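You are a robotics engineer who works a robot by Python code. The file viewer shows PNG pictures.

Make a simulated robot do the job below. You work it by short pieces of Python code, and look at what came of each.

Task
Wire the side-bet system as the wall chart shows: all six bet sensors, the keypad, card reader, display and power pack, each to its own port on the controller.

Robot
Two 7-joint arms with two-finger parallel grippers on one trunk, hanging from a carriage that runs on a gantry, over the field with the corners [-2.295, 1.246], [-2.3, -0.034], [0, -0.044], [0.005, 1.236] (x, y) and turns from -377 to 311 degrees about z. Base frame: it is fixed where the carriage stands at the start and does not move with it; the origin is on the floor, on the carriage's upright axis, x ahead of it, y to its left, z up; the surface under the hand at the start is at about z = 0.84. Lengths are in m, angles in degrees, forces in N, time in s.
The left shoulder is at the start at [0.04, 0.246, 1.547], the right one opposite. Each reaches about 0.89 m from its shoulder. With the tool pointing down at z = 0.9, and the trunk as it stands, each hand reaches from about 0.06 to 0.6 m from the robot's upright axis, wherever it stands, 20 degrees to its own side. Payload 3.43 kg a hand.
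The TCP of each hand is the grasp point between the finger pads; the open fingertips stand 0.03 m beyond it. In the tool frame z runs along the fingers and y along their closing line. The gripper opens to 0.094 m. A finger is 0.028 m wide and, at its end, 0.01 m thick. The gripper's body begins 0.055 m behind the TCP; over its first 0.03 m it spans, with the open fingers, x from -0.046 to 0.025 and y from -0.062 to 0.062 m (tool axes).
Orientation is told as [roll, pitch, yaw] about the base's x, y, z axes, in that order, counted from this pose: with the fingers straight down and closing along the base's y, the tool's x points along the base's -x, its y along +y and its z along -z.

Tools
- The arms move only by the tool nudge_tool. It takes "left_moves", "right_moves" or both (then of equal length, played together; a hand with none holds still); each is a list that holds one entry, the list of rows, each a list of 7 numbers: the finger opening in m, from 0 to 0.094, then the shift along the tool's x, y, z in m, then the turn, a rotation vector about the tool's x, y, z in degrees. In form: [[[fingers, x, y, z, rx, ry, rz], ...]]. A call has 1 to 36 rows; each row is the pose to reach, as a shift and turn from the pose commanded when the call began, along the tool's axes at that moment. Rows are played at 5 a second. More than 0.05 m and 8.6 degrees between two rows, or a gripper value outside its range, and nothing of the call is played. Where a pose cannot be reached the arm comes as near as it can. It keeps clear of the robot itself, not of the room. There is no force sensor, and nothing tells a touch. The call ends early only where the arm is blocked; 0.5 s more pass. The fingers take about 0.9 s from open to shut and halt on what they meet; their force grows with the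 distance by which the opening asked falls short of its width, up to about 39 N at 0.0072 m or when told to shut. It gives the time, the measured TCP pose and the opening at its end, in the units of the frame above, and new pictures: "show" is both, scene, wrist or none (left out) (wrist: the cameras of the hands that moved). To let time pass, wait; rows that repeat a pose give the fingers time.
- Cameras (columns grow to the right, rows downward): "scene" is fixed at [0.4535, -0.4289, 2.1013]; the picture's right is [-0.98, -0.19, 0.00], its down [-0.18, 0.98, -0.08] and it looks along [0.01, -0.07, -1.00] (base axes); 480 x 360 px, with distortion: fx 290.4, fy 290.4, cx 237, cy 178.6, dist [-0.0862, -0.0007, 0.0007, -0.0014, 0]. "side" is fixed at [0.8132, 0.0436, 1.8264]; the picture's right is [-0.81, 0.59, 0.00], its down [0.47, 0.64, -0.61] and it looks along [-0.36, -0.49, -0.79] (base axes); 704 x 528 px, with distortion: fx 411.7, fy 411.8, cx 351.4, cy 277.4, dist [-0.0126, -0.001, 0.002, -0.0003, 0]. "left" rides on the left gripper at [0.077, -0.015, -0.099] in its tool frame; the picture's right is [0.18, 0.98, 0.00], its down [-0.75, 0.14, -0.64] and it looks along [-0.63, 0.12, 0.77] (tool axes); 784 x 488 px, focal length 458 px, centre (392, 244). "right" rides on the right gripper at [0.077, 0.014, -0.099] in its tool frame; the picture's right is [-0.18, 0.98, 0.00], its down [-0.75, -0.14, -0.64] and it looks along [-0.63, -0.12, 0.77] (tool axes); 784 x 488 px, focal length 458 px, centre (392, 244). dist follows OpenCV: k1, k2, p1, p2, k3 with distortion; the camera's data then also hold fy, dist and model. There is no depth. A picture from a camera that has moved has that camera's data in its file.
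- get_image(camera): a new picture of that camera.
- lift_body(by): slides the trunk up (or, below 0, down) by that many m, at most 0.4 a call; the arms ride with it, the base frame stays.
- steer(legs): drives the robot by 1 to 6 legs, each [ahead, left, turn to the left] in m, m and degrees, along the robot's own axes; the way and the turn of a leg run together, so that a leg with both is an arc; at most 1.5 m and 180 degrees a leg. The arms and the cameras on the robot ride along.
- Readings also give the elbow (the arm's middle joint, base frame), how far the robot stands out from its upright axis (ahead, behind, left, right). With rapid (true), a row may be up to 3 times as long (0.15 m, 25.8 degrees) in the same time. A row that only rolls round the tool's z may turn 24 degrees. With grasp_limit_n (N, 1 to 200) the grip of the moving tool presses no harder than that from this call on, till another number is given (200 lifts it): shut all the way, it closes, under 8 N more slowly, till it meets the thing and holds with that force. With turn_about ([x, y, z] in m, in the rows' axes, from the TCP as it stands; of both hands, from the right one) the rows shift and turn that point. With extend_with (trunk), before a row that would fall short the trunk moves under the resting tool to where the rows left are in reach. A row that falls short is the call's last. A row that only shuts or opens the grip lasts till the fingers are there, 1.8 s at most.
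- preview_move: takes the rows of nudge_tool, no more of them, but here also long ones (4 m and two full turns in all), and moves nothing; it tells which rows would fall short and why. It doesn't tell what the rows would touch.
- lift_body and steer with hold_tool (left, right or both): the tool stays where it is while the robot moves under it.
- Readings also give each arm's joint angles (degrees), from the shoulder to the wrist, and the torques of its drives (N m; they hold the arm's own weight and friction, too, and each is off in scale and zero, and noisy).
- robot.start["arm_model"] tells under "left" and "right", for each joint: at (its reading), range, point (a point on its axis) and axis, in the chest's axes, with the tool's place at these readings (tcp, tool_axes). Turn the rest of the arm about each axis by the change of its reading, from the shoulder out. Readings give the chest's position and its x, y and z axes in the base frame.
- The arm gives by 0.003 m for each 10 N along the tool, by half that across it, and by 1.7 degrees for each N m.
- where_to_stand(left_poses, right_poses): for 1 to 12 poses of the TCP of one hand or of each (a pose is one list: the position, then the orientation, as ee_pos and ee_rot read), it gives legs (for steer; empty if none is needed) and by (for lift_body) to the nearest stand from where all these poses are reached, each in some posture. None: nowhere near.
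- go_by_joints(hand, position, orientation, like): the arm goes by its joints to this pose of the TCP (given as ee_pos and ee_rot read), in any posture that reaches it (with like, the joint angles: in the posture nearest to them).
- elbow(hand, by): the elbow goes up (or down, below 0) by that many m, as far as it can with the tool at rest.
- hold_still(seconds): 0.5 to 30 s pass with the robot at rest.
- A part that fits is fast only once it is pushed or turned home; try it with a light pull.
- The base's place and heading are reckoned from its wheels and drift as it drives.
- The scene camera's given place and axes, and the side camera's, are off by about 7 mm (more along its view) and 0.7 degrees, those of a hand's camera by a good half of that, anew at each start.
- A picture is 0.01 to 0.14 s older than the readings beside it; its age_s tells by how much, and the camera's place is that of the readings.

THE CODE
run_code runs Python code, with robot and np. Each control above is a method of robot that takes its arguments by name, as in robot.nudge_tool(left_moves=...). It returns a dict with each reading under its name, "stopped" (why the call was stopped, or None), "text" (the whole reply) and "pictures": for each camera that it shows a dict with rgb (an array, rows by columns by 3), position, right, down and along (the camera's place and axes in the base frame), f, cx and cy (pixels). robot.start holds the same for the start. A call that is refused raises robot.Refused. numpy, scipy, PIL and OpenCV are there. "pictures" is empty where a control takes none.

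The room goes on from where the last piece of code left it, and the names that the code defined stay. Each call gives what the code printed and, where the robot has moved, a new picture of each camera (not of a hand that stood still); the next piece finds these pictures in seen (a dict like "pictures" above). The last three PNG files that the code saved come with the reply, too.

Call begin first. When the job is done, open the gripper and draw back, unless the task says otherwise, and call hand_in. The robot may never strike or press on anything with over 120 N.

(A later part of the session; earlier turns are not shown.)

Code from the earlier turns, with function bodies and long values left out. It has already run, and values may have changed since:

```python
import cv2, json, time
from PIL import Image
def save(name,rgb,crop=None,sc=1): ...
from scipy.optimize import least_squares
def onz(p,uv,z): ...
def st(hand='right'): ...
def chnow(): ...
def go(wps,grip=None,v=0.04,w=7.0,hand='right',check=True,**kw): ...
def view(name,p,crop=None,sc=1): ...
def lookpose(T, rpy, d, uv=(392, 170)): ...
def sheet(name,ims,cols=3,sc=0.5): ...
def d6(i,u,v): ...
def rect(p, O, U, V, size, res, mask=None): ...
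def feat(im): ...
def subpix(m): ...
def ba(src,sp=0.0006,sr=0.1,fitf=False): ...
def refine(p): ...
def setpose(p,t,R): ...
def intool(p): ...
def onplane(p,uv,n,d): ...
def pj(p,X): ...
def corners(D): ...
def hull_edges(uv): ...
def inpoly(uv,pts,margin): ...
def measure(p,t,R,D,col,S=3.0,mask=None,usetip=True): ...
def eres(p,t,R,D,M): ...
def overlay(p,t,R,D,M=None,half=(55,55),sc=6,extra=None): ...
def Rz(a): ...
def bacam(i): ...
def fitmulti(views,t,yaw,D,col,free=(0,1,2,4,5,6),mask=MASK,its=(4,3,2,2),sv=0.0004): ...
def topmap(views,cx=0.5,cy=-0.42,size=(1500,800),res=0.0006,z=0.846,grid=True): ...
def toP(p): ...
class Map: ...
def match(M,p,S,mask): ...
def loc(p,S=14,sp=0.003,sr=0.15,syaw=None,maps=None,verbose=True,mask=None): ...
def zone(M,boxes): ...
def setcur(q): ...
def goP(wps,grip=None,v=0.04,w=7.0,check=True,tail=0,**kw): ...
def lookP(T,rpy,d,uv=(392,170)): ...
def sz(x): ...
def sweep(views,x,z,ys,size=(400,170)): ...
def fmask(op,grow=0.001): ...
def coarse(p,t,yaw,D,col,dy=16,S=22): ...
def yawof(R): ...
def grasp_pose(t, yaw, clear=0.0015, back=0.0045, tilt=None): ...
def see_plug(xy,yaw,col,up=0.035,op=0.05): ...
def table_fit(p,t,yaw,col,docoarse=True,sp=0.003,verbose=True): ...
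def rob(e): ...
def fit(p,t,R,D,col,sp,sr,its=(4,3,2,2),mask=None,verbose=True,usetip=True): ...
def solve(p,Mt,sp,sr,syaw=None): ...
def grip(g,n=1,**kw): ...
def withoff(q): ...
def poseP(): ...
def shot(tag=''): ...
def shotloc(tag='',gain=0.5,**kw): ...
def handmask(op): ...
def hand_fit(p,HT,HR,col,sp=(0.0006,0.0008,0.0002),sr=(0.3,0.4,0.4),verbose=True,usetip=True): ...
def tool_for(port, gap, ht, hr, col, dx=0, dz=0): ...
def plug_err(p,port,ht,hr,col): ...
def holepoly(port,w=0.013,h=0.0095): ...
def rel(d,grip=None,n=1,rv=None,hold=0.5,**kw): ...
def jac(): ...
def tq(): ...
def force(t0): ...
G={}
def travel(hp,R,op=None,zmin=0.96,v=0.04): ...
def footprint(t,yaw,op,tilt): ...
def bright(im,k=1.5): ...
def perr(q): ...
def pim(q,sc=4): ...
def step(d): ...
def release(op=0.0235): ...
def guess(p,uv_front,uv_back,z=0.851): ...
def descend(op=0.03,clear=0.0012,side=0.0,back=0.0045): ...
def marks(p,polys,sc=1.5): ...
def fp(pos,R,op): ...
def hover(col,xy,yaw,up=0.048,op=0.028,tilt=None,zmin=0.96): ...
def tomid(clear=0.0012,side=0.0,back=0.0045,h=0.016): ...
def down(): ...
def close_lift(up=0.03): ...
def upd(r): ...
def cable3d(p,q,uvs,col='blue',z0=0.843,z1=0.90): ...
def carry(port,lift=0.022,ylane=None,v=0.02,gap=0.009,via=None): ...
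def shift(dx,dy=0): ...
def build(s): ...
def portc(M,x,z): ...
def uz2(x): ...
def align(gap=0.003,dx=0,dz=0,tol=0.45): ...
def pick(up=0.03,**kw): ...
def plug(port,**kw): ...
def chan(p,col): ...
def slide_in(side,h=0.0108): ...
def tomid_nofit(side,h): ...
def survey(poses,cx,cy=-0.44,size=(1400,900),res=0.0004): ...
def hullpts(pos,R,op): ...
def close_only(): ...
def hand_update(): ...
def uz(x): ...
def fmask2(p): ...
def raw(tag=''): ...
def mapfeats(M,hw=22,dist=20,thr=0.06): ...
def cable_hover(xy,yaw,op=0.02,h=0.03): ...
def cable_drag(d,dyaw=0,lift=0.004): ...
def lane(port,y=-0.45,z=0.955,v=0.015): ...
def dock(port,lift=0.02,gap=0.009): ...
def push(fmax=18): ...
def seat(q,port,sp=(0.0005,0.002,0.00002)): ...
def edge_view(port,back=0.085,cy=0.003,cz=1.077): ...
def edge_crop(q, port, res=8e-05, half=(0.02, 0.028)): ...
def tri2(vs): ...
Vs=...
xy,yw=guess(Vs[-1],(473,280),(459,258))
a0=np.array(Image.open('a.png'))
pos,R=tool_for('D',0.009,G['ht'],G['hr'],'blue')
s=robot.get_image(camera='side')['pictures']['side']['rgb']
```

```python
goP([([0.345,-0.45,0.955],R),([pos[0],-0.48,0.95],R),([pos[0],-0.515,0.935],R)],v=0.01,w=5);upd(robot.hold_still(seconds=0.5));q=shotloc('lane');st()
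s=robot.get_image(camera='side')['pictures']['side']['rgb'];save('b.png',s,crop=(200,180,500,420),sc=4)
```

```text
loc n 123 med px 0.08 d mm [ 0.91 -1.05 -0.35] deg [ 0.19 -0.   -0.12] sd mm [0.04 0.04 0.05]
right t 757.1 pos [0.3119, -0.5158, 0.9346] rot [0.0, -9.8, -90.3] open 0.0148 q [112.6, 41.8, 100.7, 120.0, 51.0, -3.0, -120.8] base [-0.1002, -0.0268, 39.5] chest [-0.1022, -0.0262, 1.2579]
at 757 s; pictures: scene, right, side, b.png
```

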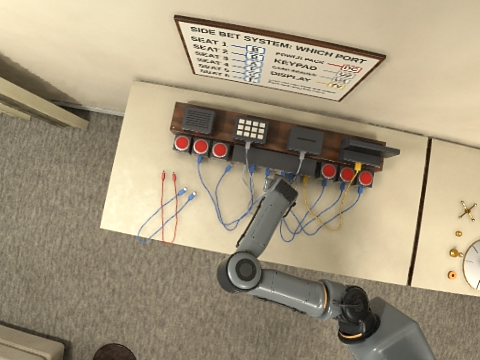

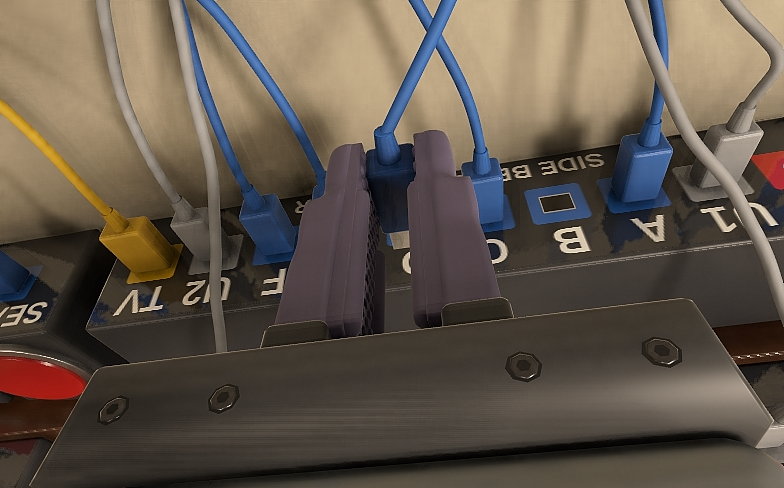

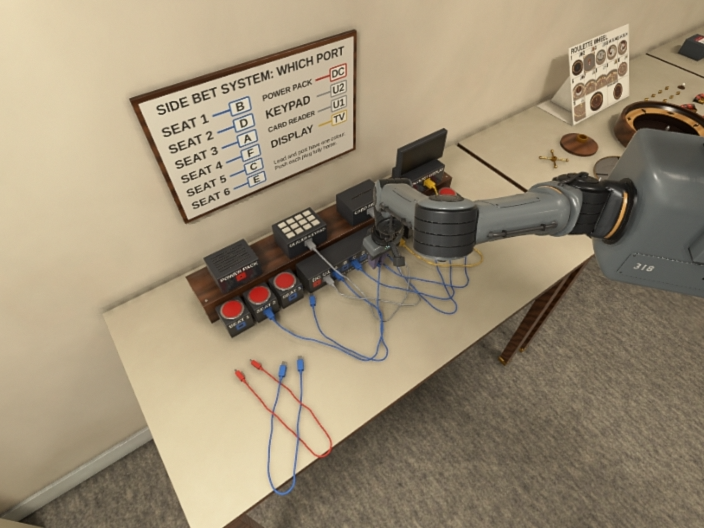

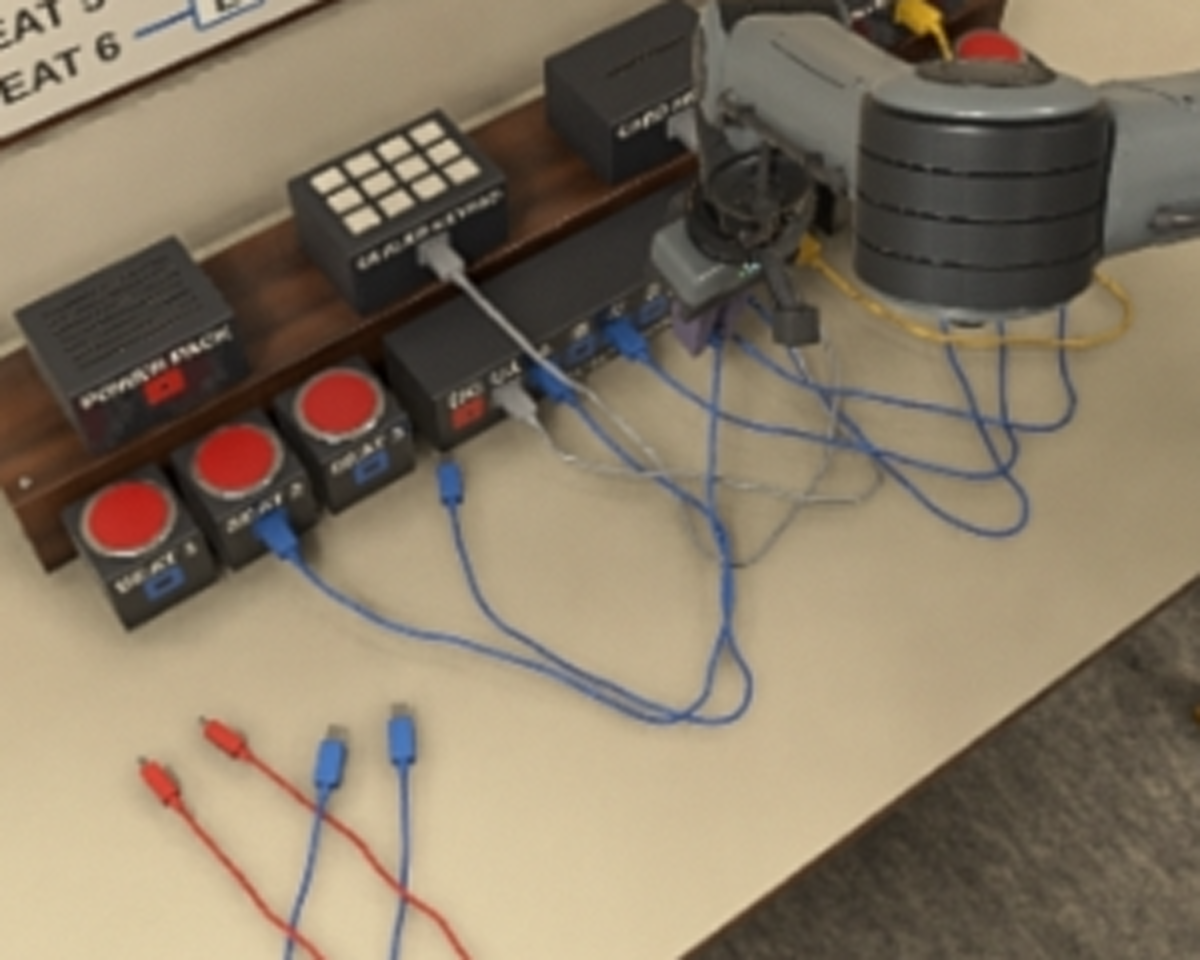

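```python
ok=dock('D',lift=0.02)
if ok: release(op=0.0225)
st()
```

```text
over [-1.3 16.6 20.5] True
loc n 96 med px 0.09 d mm [-0.75  0.46 -0.46] deg [ 0.1 -0.   0. ] sd mm [0.03 0.02 0.03]
align [ 0.34 10.08 -0.15] [ 0.15 -0.01  0.23] True
align [-0.08  3.1  -0.47] [ 0.16 -0.    0.22] True
align [1.05 3.47 0.47] [ 0.16 -0.    0.22] True
align [-0.17  2.41  0.16] [0.16 0.01 0.2 ] True
fit n 37 mad 0.25 d mm [0.29 0.08 0.04] deg [ 0.  -0.1 -0.4]
cmd [-0.1 -0.6  0. ] seen [-0.25 -0.44 -0.45] [0.34 0.01 0.21] F [-0.3 -0.4  1.5] 
cmd [-0.1 -3.6  0. ] seen [ 0.19 -1.95 -0.52] [0.47 0.03 0.17] F [ 0.4 -2.5  1.6] 
cmd [-0.1 -6.6  0. ] seen [ 0.21 -4.91 -0.54] [0.48 0.09 0.1 ] F [ 1.  -3.1  1.2] 
cmd [-0.1 -9.6  0. ] seen [ 0.22 -6.42 -0.6 ] [0.57 0.12 0.05] F [ 1.5 -6.9 -2.9] 
cmd [ -0.1 -12.6   0. ] seen [ 0.21 -7.45 -0.6 ] [0.98 0.07 0.06] F [ 1.3 -9.6 -1.7] 
cmd [ -0.1 -15.6   0. ] seen [  0.19 -11.75  -0.63] [0.89 0.   0.15] F [ 0.6 -7.8 -0.4] 
cmd [ -0.1 -18.6   0. ] seen [  0.2  -11.8   -0.68] [1.14 0.02 0.13] F [  1.2 -12.7  -2.3] 
cmd [ -0.1 -21.6   0. ] seen [  0.2  -11.84  -0.71] [ 1.34 -0.03  0.17] F [  1.  -16.4  -4.1] 
home: True
cmd [-0.1 -9.5  0. ] seen [  0.2  -11.82  -0.54] [ 0.24 -0.04  0.19] F [-1.1  1.7  3.3] 
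cmd [ -0.1 -11.5   0. ] seen [  0.2  -11.81  -0.57] [0.35 0.13 0.07] F [ 1.8 -1.3  2.2] 
loc n 128 med px 0.08 d mm [-0.19 -0.91  0.29] deg [-0.04 -0.04  0.03] sd mm [0.03 0.03 0.02]
right t 778.4 pos [0.311, -0.5485, 0.9398] rot [-0.1, -9.7, -90.3] open 0.0227 q [112.7, 46.0, 97.4, 114.9, 53.5, -0.6, -121.5] base [-0.1002, -0.0268, 39.5] chest [-0.1012, -0.0262, 1.258]
at 778 s; pictures: scene, right, side, b.png, c.png
```

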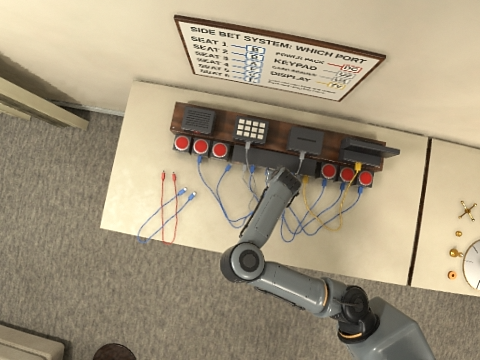

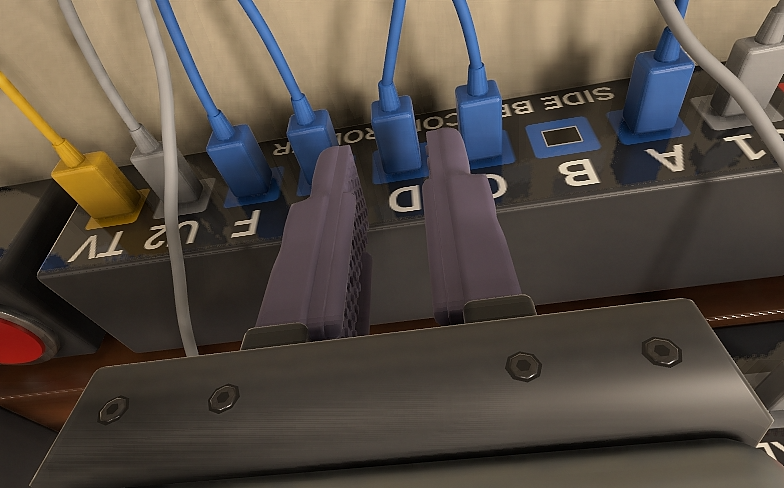

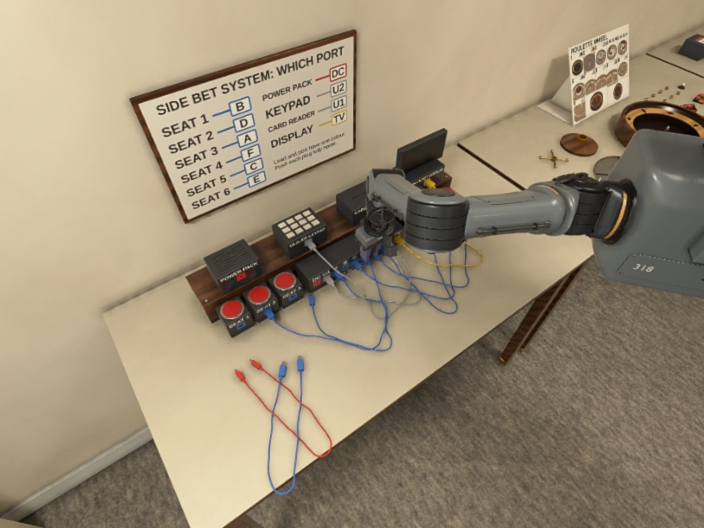

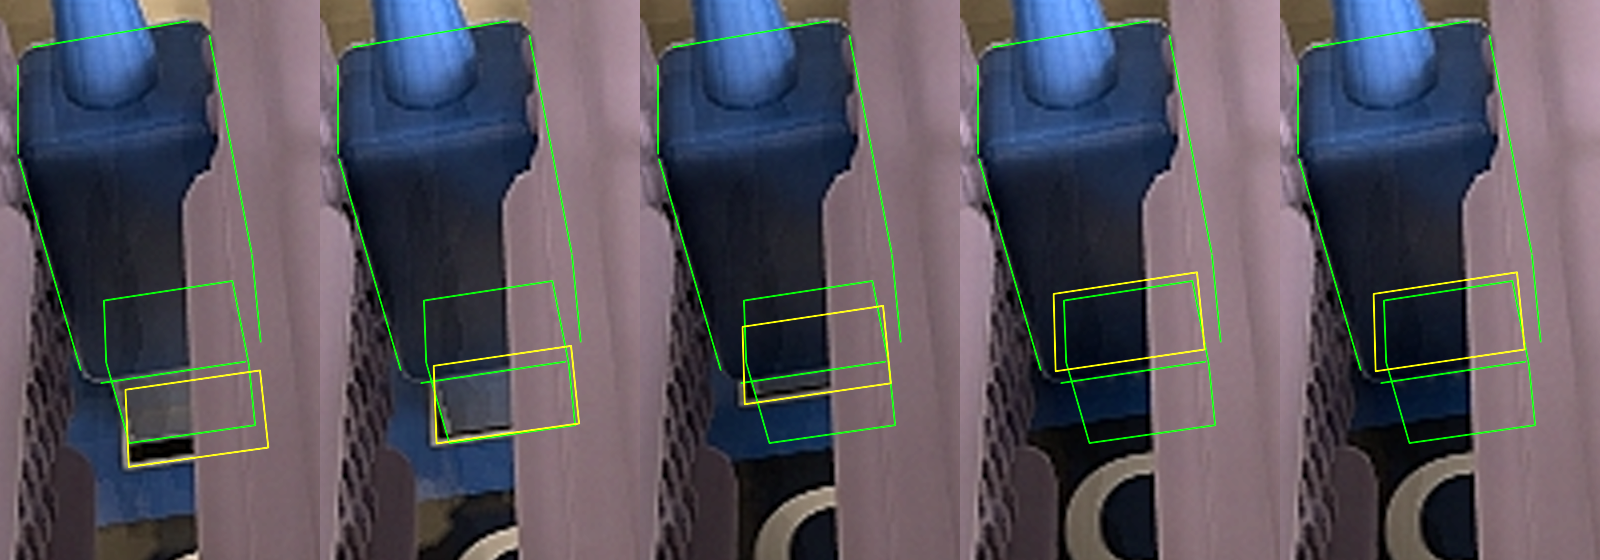

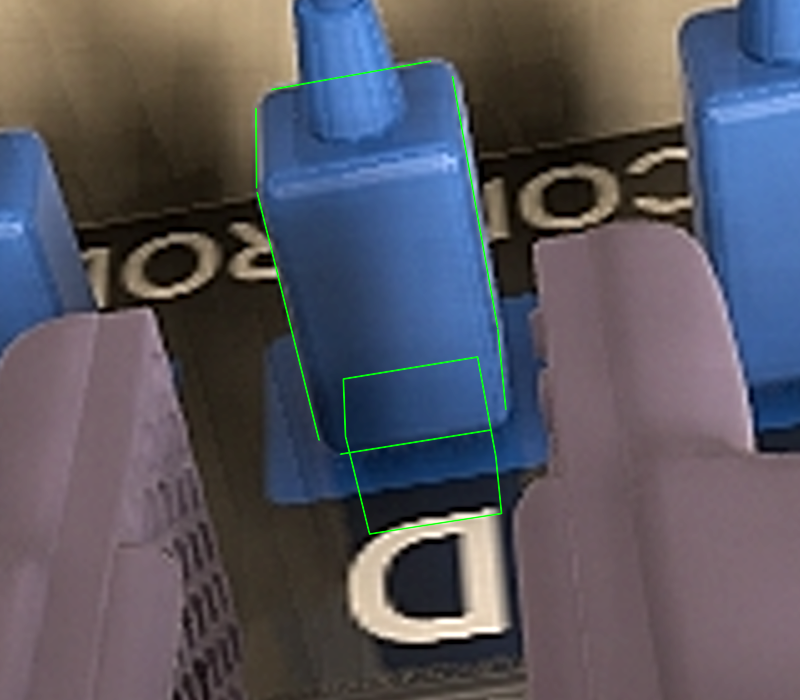

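```python
rel([0,0.02,0.07],n=4)
Vs=survey([([0.40,-0.44,1.08],[0,10,-90]),([0.50,-0.47,1.06],[0,8,-90]),([0.55,-0.36,1.10],[0,12,-90])],cx=0.52,cy=-0.42)
save('b.png',Vs[1]['rgb'],sc=1.5);st()
```

```text
right t 786.1 pos [0.5538, -0.3617, 1.0997] rot [0.6, 11.8, -90.3] open 0.0937 q [135.7, 27.9, 101.8, 89.9, 67.6, 37.4, -77.8] base [-0.1002, -0.0268, 39.5] chest [-0.1012, -0.0263, 1.2576]
at 786 s; pictures: scene, right, side, a.png, b.png
```

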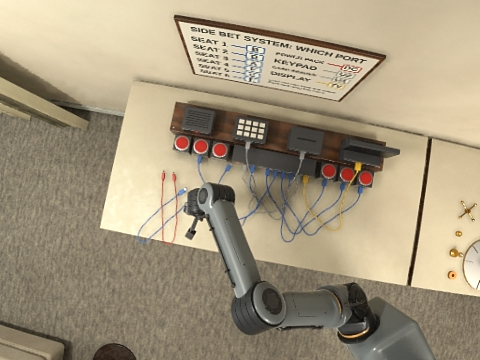

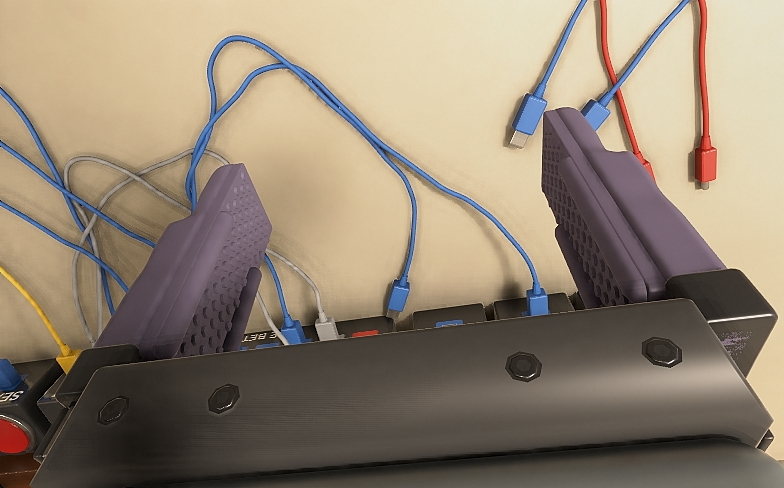

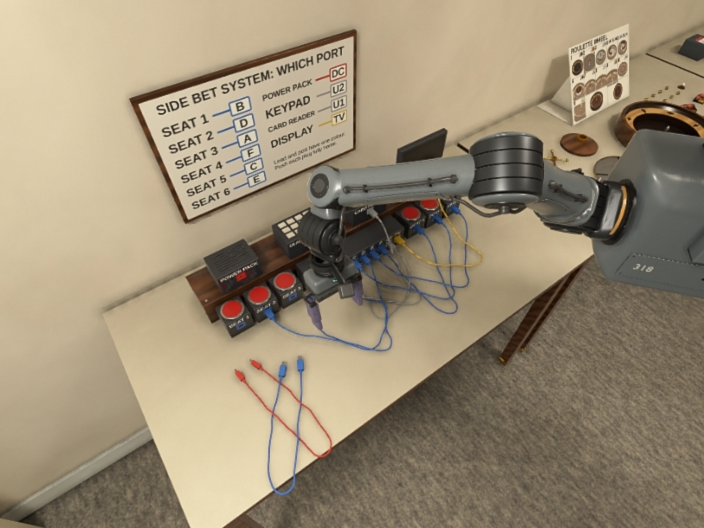

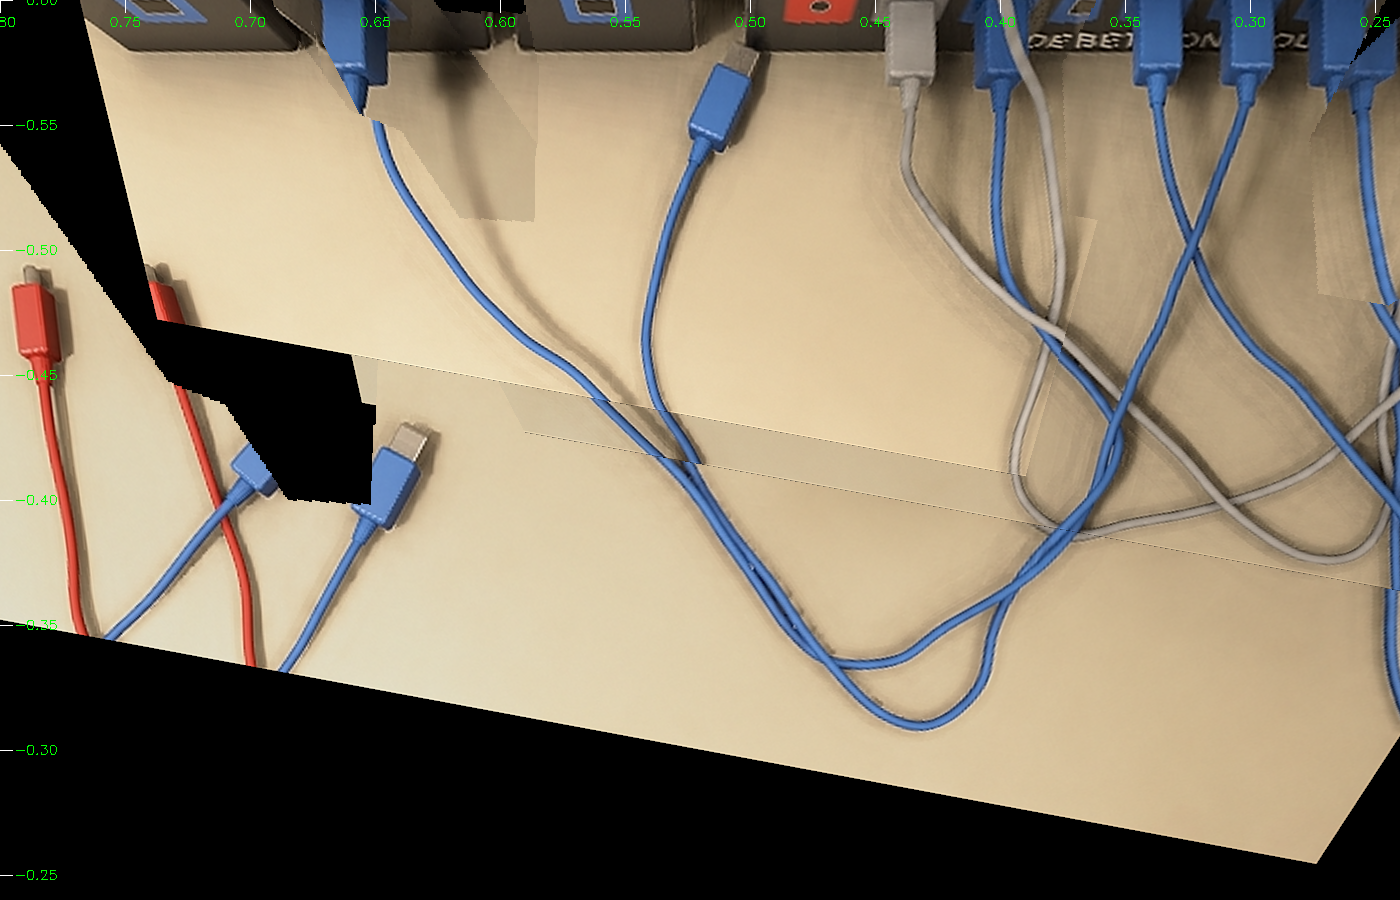

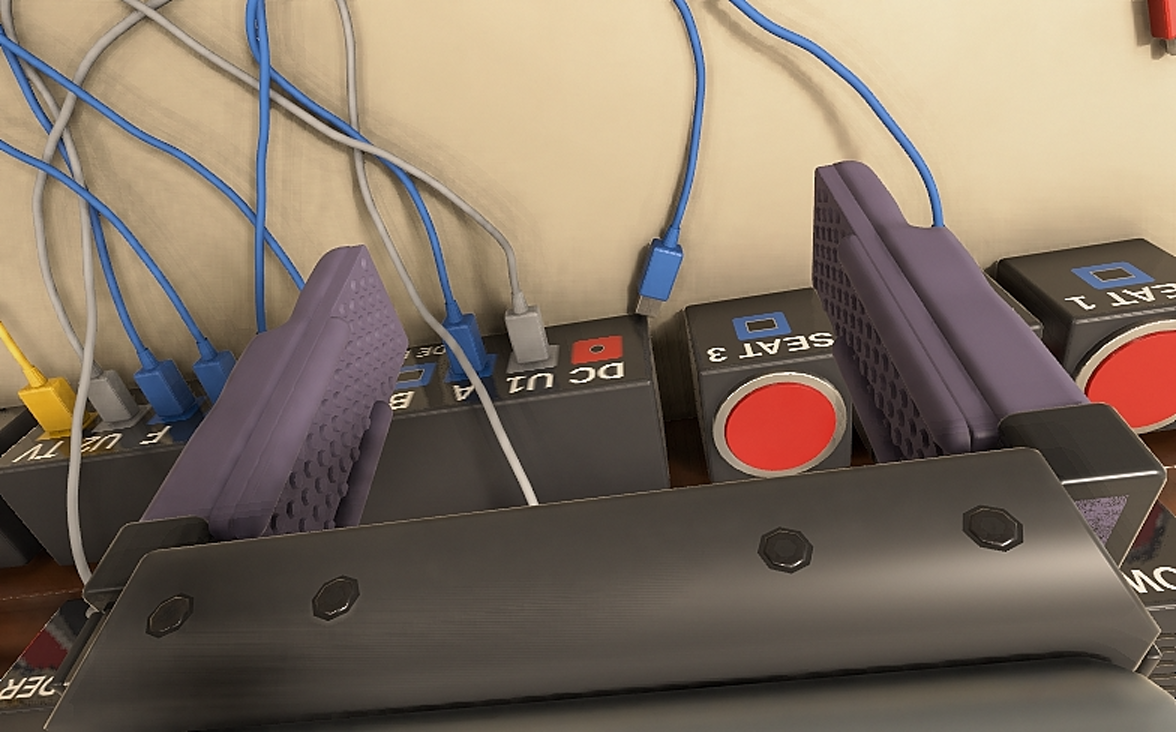

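```python
xy,yw=guess(Vs[1],(655/1.5,290/1.5),(668/1.5,250/1.5));print(xy,yw)
hover('blue',xy,yw,op=0.026,zmin=1.02,up=0.06)
for back in (0.0045,0.009):
    pos,R=grasp_pose(G['t'],G['yaw'],0.0012,back,10.0);H=hullpts(pos,R,0.026)
    for k,v in H.items(): print(back,k,v[np.argmin(v[:,1])].round(4),'zmin',v[:,2].min().round(4))
print(H['body']);st()
```

```text
[ 0.5084 -0.5653] -113.93441322900209
loc n 83 med px 0.05 d mm [ 0.06  0.   -0.13] deg [-0.1  -0.01  0.06] sd mm [0.02 0.05 0.04]
fit n 128 mad 0.10 d mm [-0.12  0.84 -0.  ] deg [0.  0.  2.8]
plug [ 0.5063 -0.5674  0.849 ] -115.2
0.0045 tip [ 0.5297 -0.5719  0.8471] zmin 0.8427
0.0045 thick [ 0.5379 -0.5709  0.8718] zmin 0.8672
0.0045 base [ 0.5446 -0.5706  0.9128] zmin 0.9073
0.0045 body [ 0.5569 -0.6057  0.9348] zmin 0.9224
0.009 tip [ 0.5316 -0.5678  0.8471] zmin 0.8427
0.009 thick [ 0.5398 -0.5668  0.8718] zmin 0.8672
0.009 base [ 0.5465 -0.5665  0.9128] zmin 0.9073
0.009 body [ 0.5588 -0.6016  0.9348] zmin 0.9224
[[ 0.4465 -0.5489  0.9348]
 [ 0.5588 -0.6016  0.9348]
 [ 0.4763 -0.4856  0.9224]
 [ 0.5885 -0.5383  0.9224]]
right t 789.7 pos [0.5174, -0.5416, 0.9313] rot [-0.4, -9.8, -114.3] open 0.0263 q [113.8, 46.7, 111.7, 78.7, 43.6, 27.1, -70.2] base [-0.1002, -0.0268, 39.5] chest [-0.1012, -0.0263, 1.2577]
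at 790 s; pictures: scene, right, side, a.png
```

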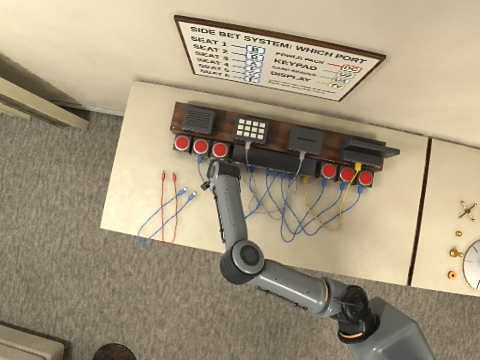

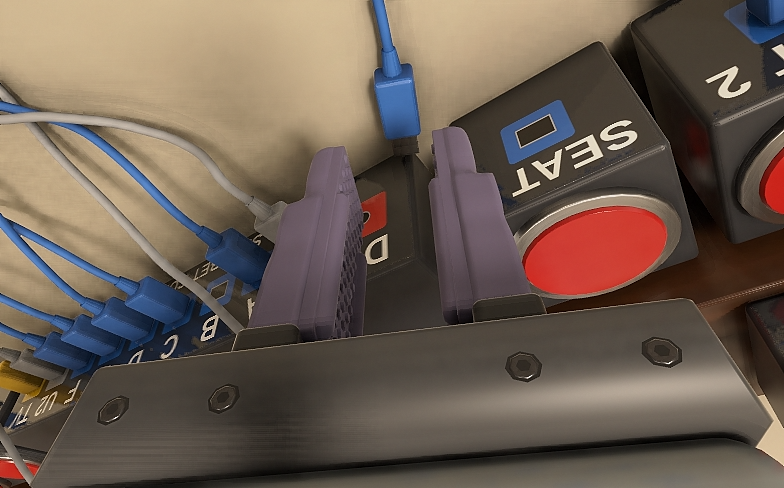

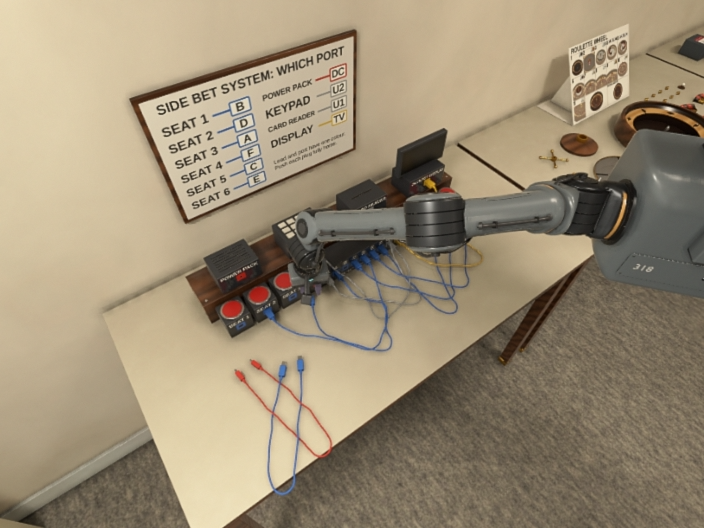

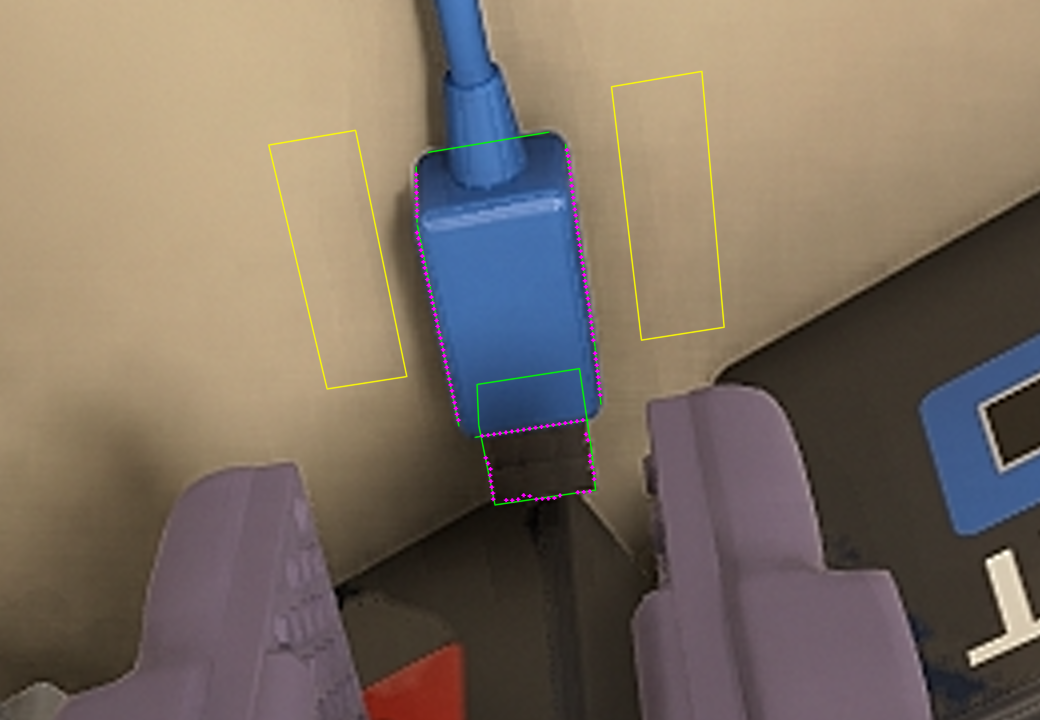

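```python
def redcontour(q,uv):
    im=q['rgb'].astype(int);m=((im[...,0]-im[...,1]>70)&(im[...,0]>110)).astype(np.uint8)
    n,lab=cv2.connectedComponents(m);m=(lab==lab[uv[1],uv[0]]).astype(np.uint8)
    return max(cv2.findContours(m,cv2.RETR_EXTERNAL,cv2.CHAIN_APPROX_NONE)[0],key=len)[:,0].astype(float)
cs=[(G['ph'],redcontour(G['ph'],(596,250))),(Vs[1],redcontour(Vs[1],(520,285)))]
def f(x):
    out=[]
    for q,c in cs:
        P=np.array([onz(q,u,x[2]) for u in c[::4]]);out.append((np.linalg.norm(P[:,:2]-x[:2],axis=1)-x[3])*1e3)
    return np.concatenate(out)
r=least_squares(f,[0.5566,-0.615,0.92,0.022],x_scale=0.001);print(r.x,np.abs(r.fun).mean())
```

```text
[ 0.5569 -0.6143  0.9147  0.0256] 0.2879237797400558
at 790 s; pictures: none, as the robot has not moved
```

```python
tomid(back=0.006);down();close_only();rel([0.002,0.006,0.004],n=2,hold=0);rel([0.006,0.02,0.026],n=3);hand_update()
pos,R=tool_for('S3',0.025,G['ht'],G['hr'],'blue');goP([(pos+[0,0,0.012],R)],v=0.012,w=5);upd(robot.hold_still(seconds=0.5));q=shotloc('pre');st()
```

```text
fit n 146 mad 0.28 d mm [-0.07 -0.14 -0.  ] deg [-0.  -0.  -0.2]
plug moved [-0.1  0.1 -0. ] -0.2
fit n 148 mad 0.36 d mm [ 0.03 -0.1  -0.  ] deg [-0.  -0.  -0.1]
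down: off by mm [-1.09 -0.47  0.06] plug moved [-0.1  0.  -0. ] -0.1 True
opening 0.0148
loc n 47 med px 0.04 d mm [-0.04  1.37  0.28] deg [ 0.02  0.04 -0.05] sd mm [0.04 0.08 0.09]
fit n 83 mad 0.20 d mm [ 0.07  0.11 -0.03] deg [ 0. -0. -0.]
in hand [-0.0189 -0.0005  0.0273] pitch 9.73
loc n 123 med px 0.06 d mm [-0.33 -0.39  0.71] deg [ 0.02 -0.01  0.01] sd mm [0.03 0.02 0.06]
right t 799.9 pos [0.5582, -0.5207, 0.9113] rot [-0.1, -9.6, -90.6] open 0.0147 q [106.0, 44.9, 115.4, 73.8, 46.7, 21.7, -85.7] base [-0.1002, -0.0268, 39.5] chest [-0.1012, -0.0263, 1.2581]
at 800 s; pictures: scene, right, side, a.png
```

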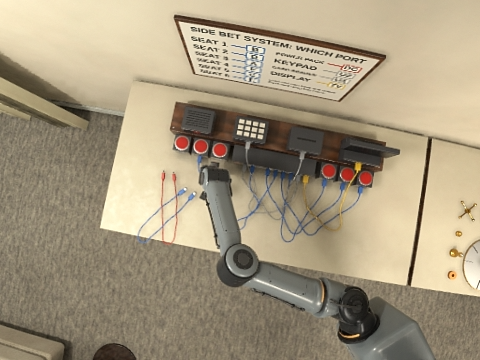

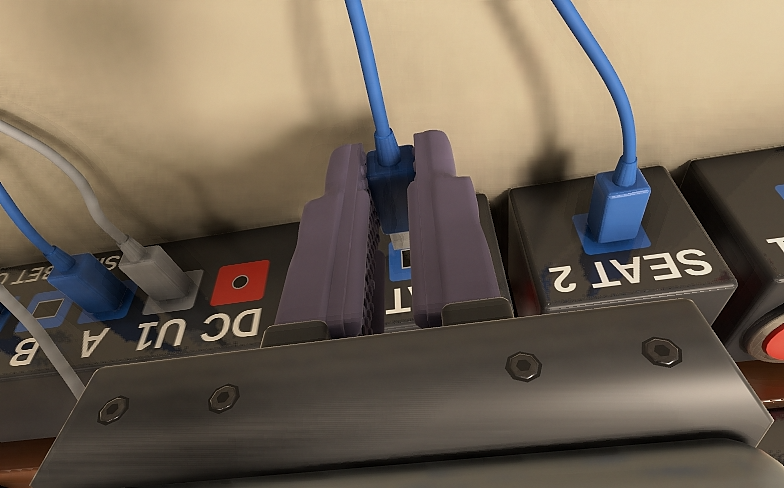

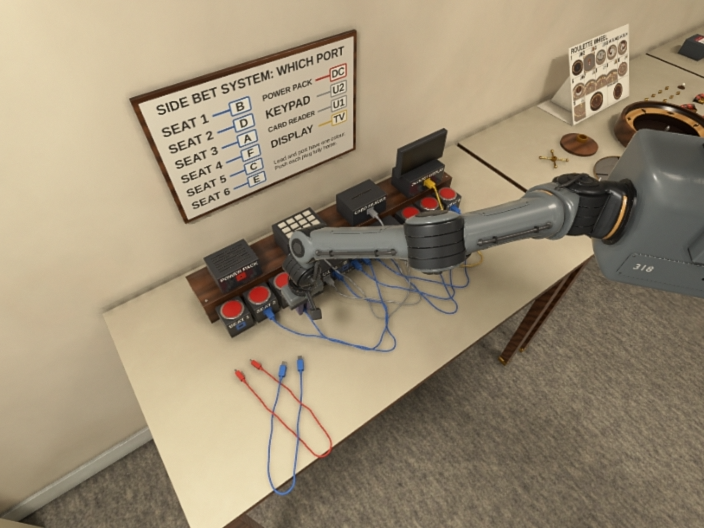

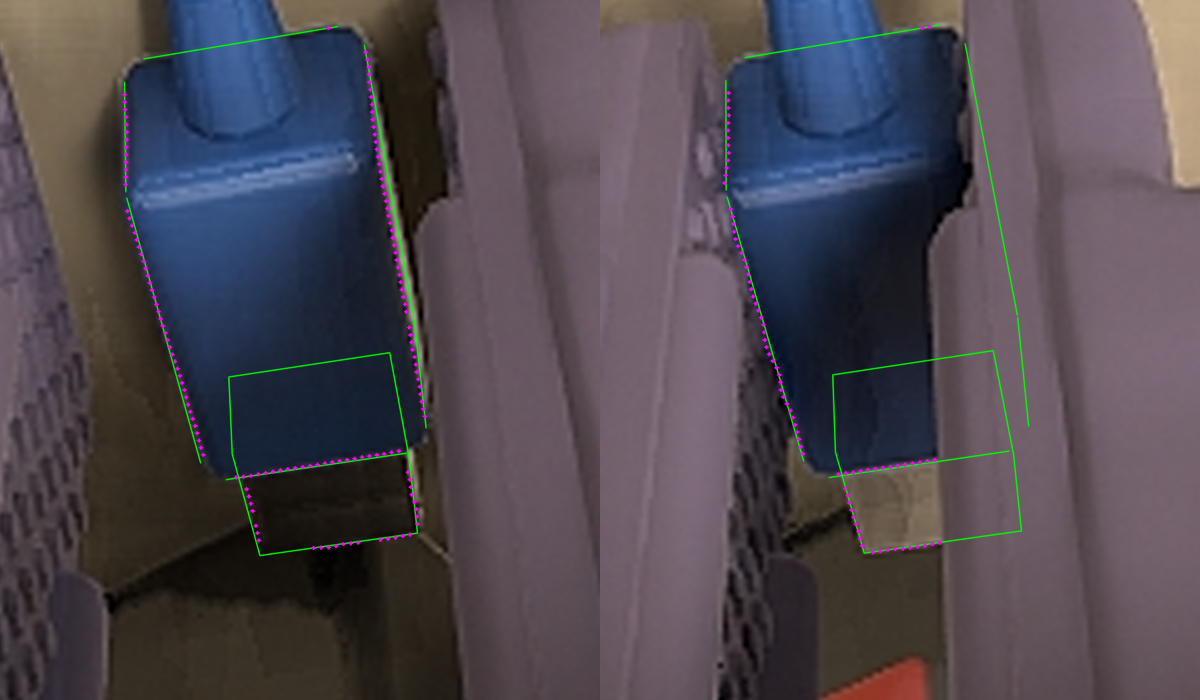

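```python
ok=dock('S3',lift=0.008)
if ok: release(op=0.0235)
st()
```

```text
over [ 0.7 16.3  7.9] True
loc n 96 med px 0.05 d mm [-0.54 -0.57 -0.11] deg [-0.08  0.03 -0.02] sd mm [0.03 0.02 0.06]
align [-0.1   8.91  0.25] [-0.04  0.1   0.18] True
align [-0.2   3.26  0.63] [-0.04  0.11  0.16] True
align [-0.01  2.25 -0.44] [-0.05  0.11  0.17] True
fit n 33 mad 0.18 d mm [0.14 0.21 0.02] deg [ 0. -0. -0.]
cmd [-0.  -0.7 -0.1] seen [ 0.17 -0.42  0.22] [-0.09  0.07  0.21] F [-0.6 -1.3 -2.1] 
cmd [-0.  -3.7 -0.1] seen [-0.01 -2.23  0.16] [-0.02  0.07  0.2 ] F [-0.  -3.6 -3.8] 
cmd [-0.  -6.7 -0.1] seen [ 0.2  -4.9   0.23] [0.02 0.09 0.18] F [ 1.  -4.2 -3.9] 
cmd [-0.  -9.7 -0.1] seen [ 0.31 -5.48  0.25] [0.34 0.14 0.21] F [ 1.1 -6.2 -3.1] 
cmd [ -0.  -12.7  -0.1] seen [ 0.36 -6.87  0.24] [0.61 0.14 0.28] F [ 1.5 -9.8 -4.2] 
cmd [ -0.  -15.7  -0.1] seen [  0.33 -10.93   0.21] [0.51 0.1  0.27] F [ 1.2 -8.5 -3.5] 
cmd [ -0.  -18.7  -0.1] seen [  0.35 -11.     0.18] [0.71 0.2  0.26] F [  2.6 -12.4  -5.1] 
cmd [ -0.  -21.7  -0.1] seen [  0.41 -11.08   0.12] [0.85 0.38 0.18] F [  5.9 -18.  -10.1] 
home: True
cmd [-0.  -8.8 -0.1] seen [  0.35 -11.     0.29] [-0.24 -0.16  0.3 ] F [-3.   3.   1.9] 
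cmd [ -0.  -10.8  -0.1] seen [  0.34 -10.99   0.24] [-0.19 -0.04  0.25] F [-1.4 -0.5 -1.7] 
loc n 124 med px 0.05 d mm [-0.27  0.53  0.55] deg [ 0.05 -0.05  0.03] sd mm [0.02 0.04 0.03]
right t 819.8 pos [0.5555, -0.5515, 0.9392] rot [0.0, -9.7, -90.1] open 0.0239 q [109.9, 48.1, 110.5, 70.9, 49.2, 24.3, -87.7] base [-0.1002, -0.0268, 39.5] chest [-0.1028, -0.0258, 1.2558]
at 820 s; pictures: scene, right, side, b.png, c.png
```

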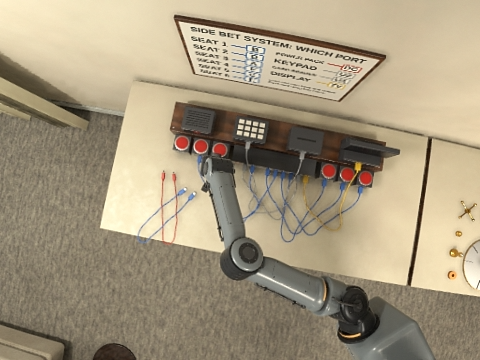

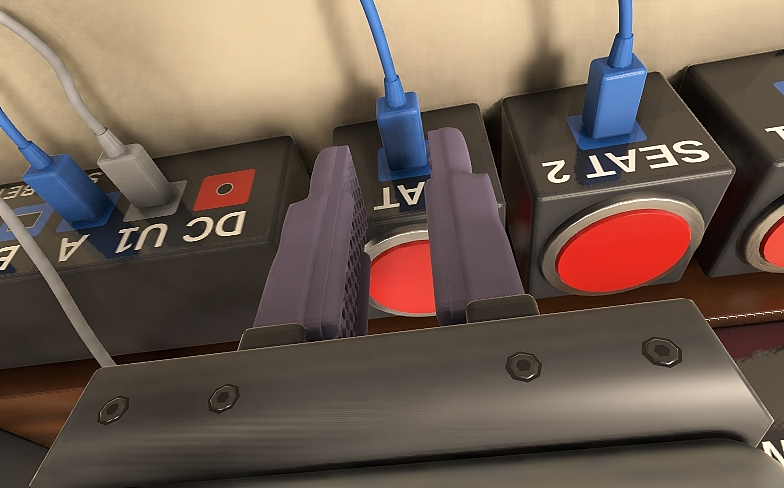

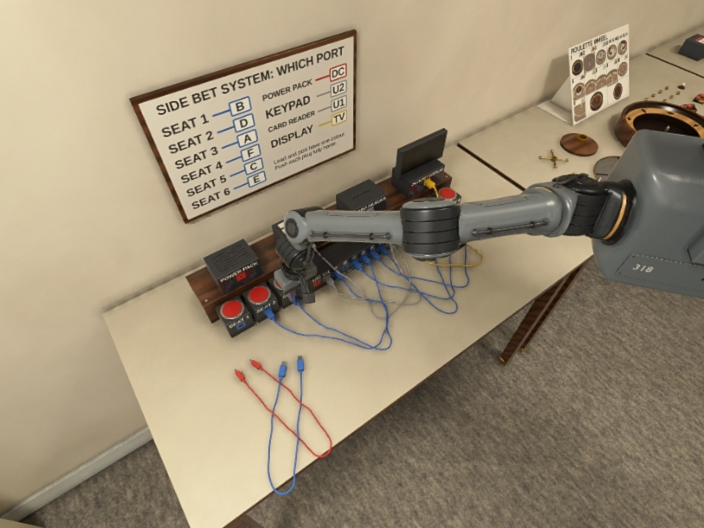

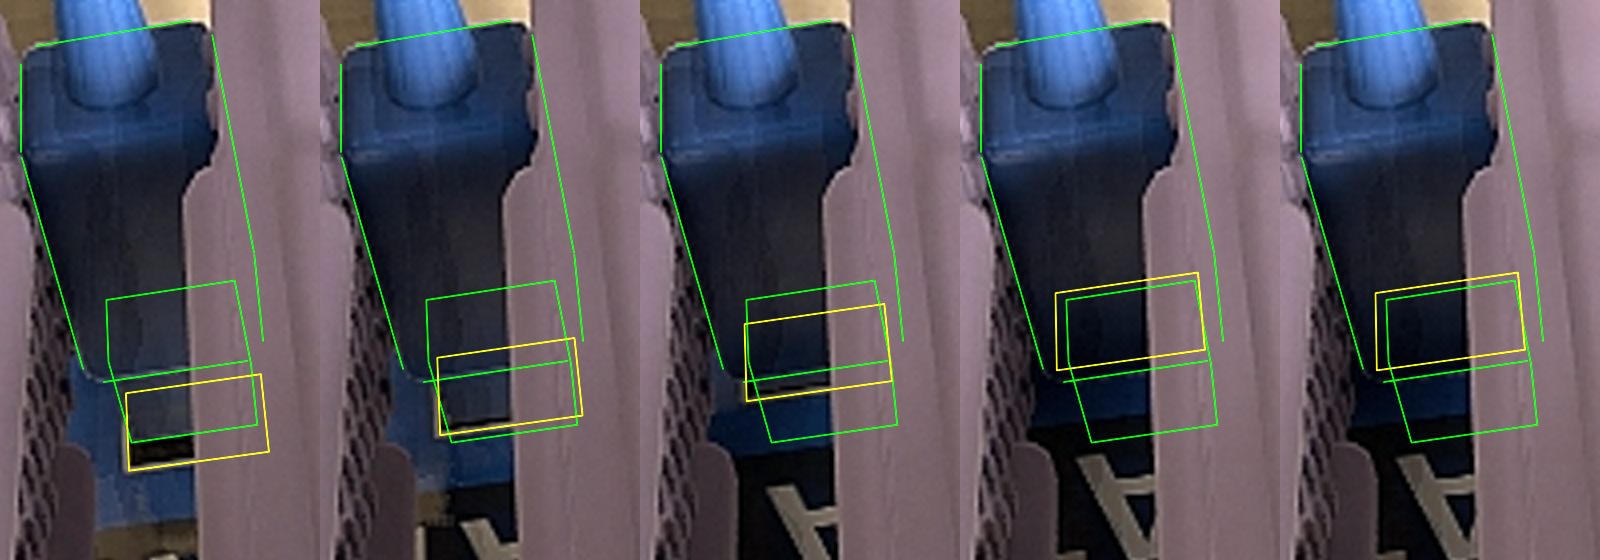

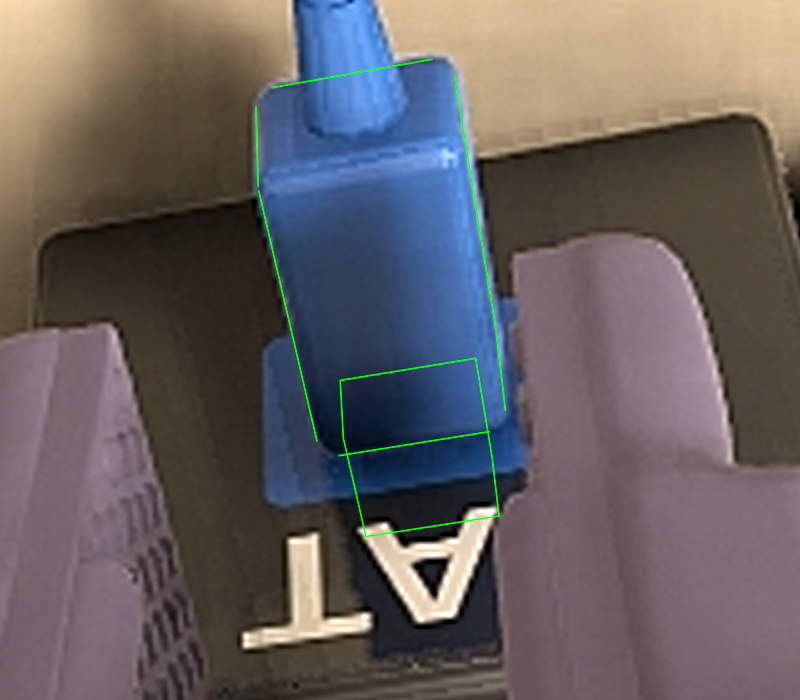

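```python
rel([0,0.02,0.06],n=4);goP([([0.55,-0.47,1.05],[0,-20,-90])],grip=0.094)
shift(0.092);q=shotloc('post-steer',S=40,sp=0.006,syaw=0.5,gain=1.0)
Vs=survey([([0.66,-0.43,1.08],[0,8,-90]),([0.70,-0.33,1.10],[0,8,-90]),([0.70,-0.22,1.10],[0,8,-90]),([0.56,-0.30,1.10],[0,10,-90])],cx=0.62,cy=-0.38,size=(1400,1150))
st()
```

```text
right t 824.5 pos [0.6443, -0.4731, 1.0496] rot [0.1, -19.7, -90.4] open 0.0938 q [113.6, 23.4, 98.7, 91.7, 49.9, 24.0, -85.2] base [-0.0096, -0.0233, 39.6] chest [-0.0093, -0.0249, 1.2565]
loc n 333 med px 0.04 d mm [-0.17  0.72 -0.43] deg [ 0.   -0.06  0.03] sd mm [0.06 0.07 0.09]
right t 831.6 pos [0.5624, -0.3005, 1.1025] rot [0.0, 10.2, -90.2] open 0.0938 q [134.2, 11.1, 98.4, 115.1, 65.7, 31.3, -87.2] base [-0.0096, -0.0233, 39.6] chest [-0.0093, -0.0249, 1.2563]
at 832 s; pictures: scene, right, left, side, a.png
```

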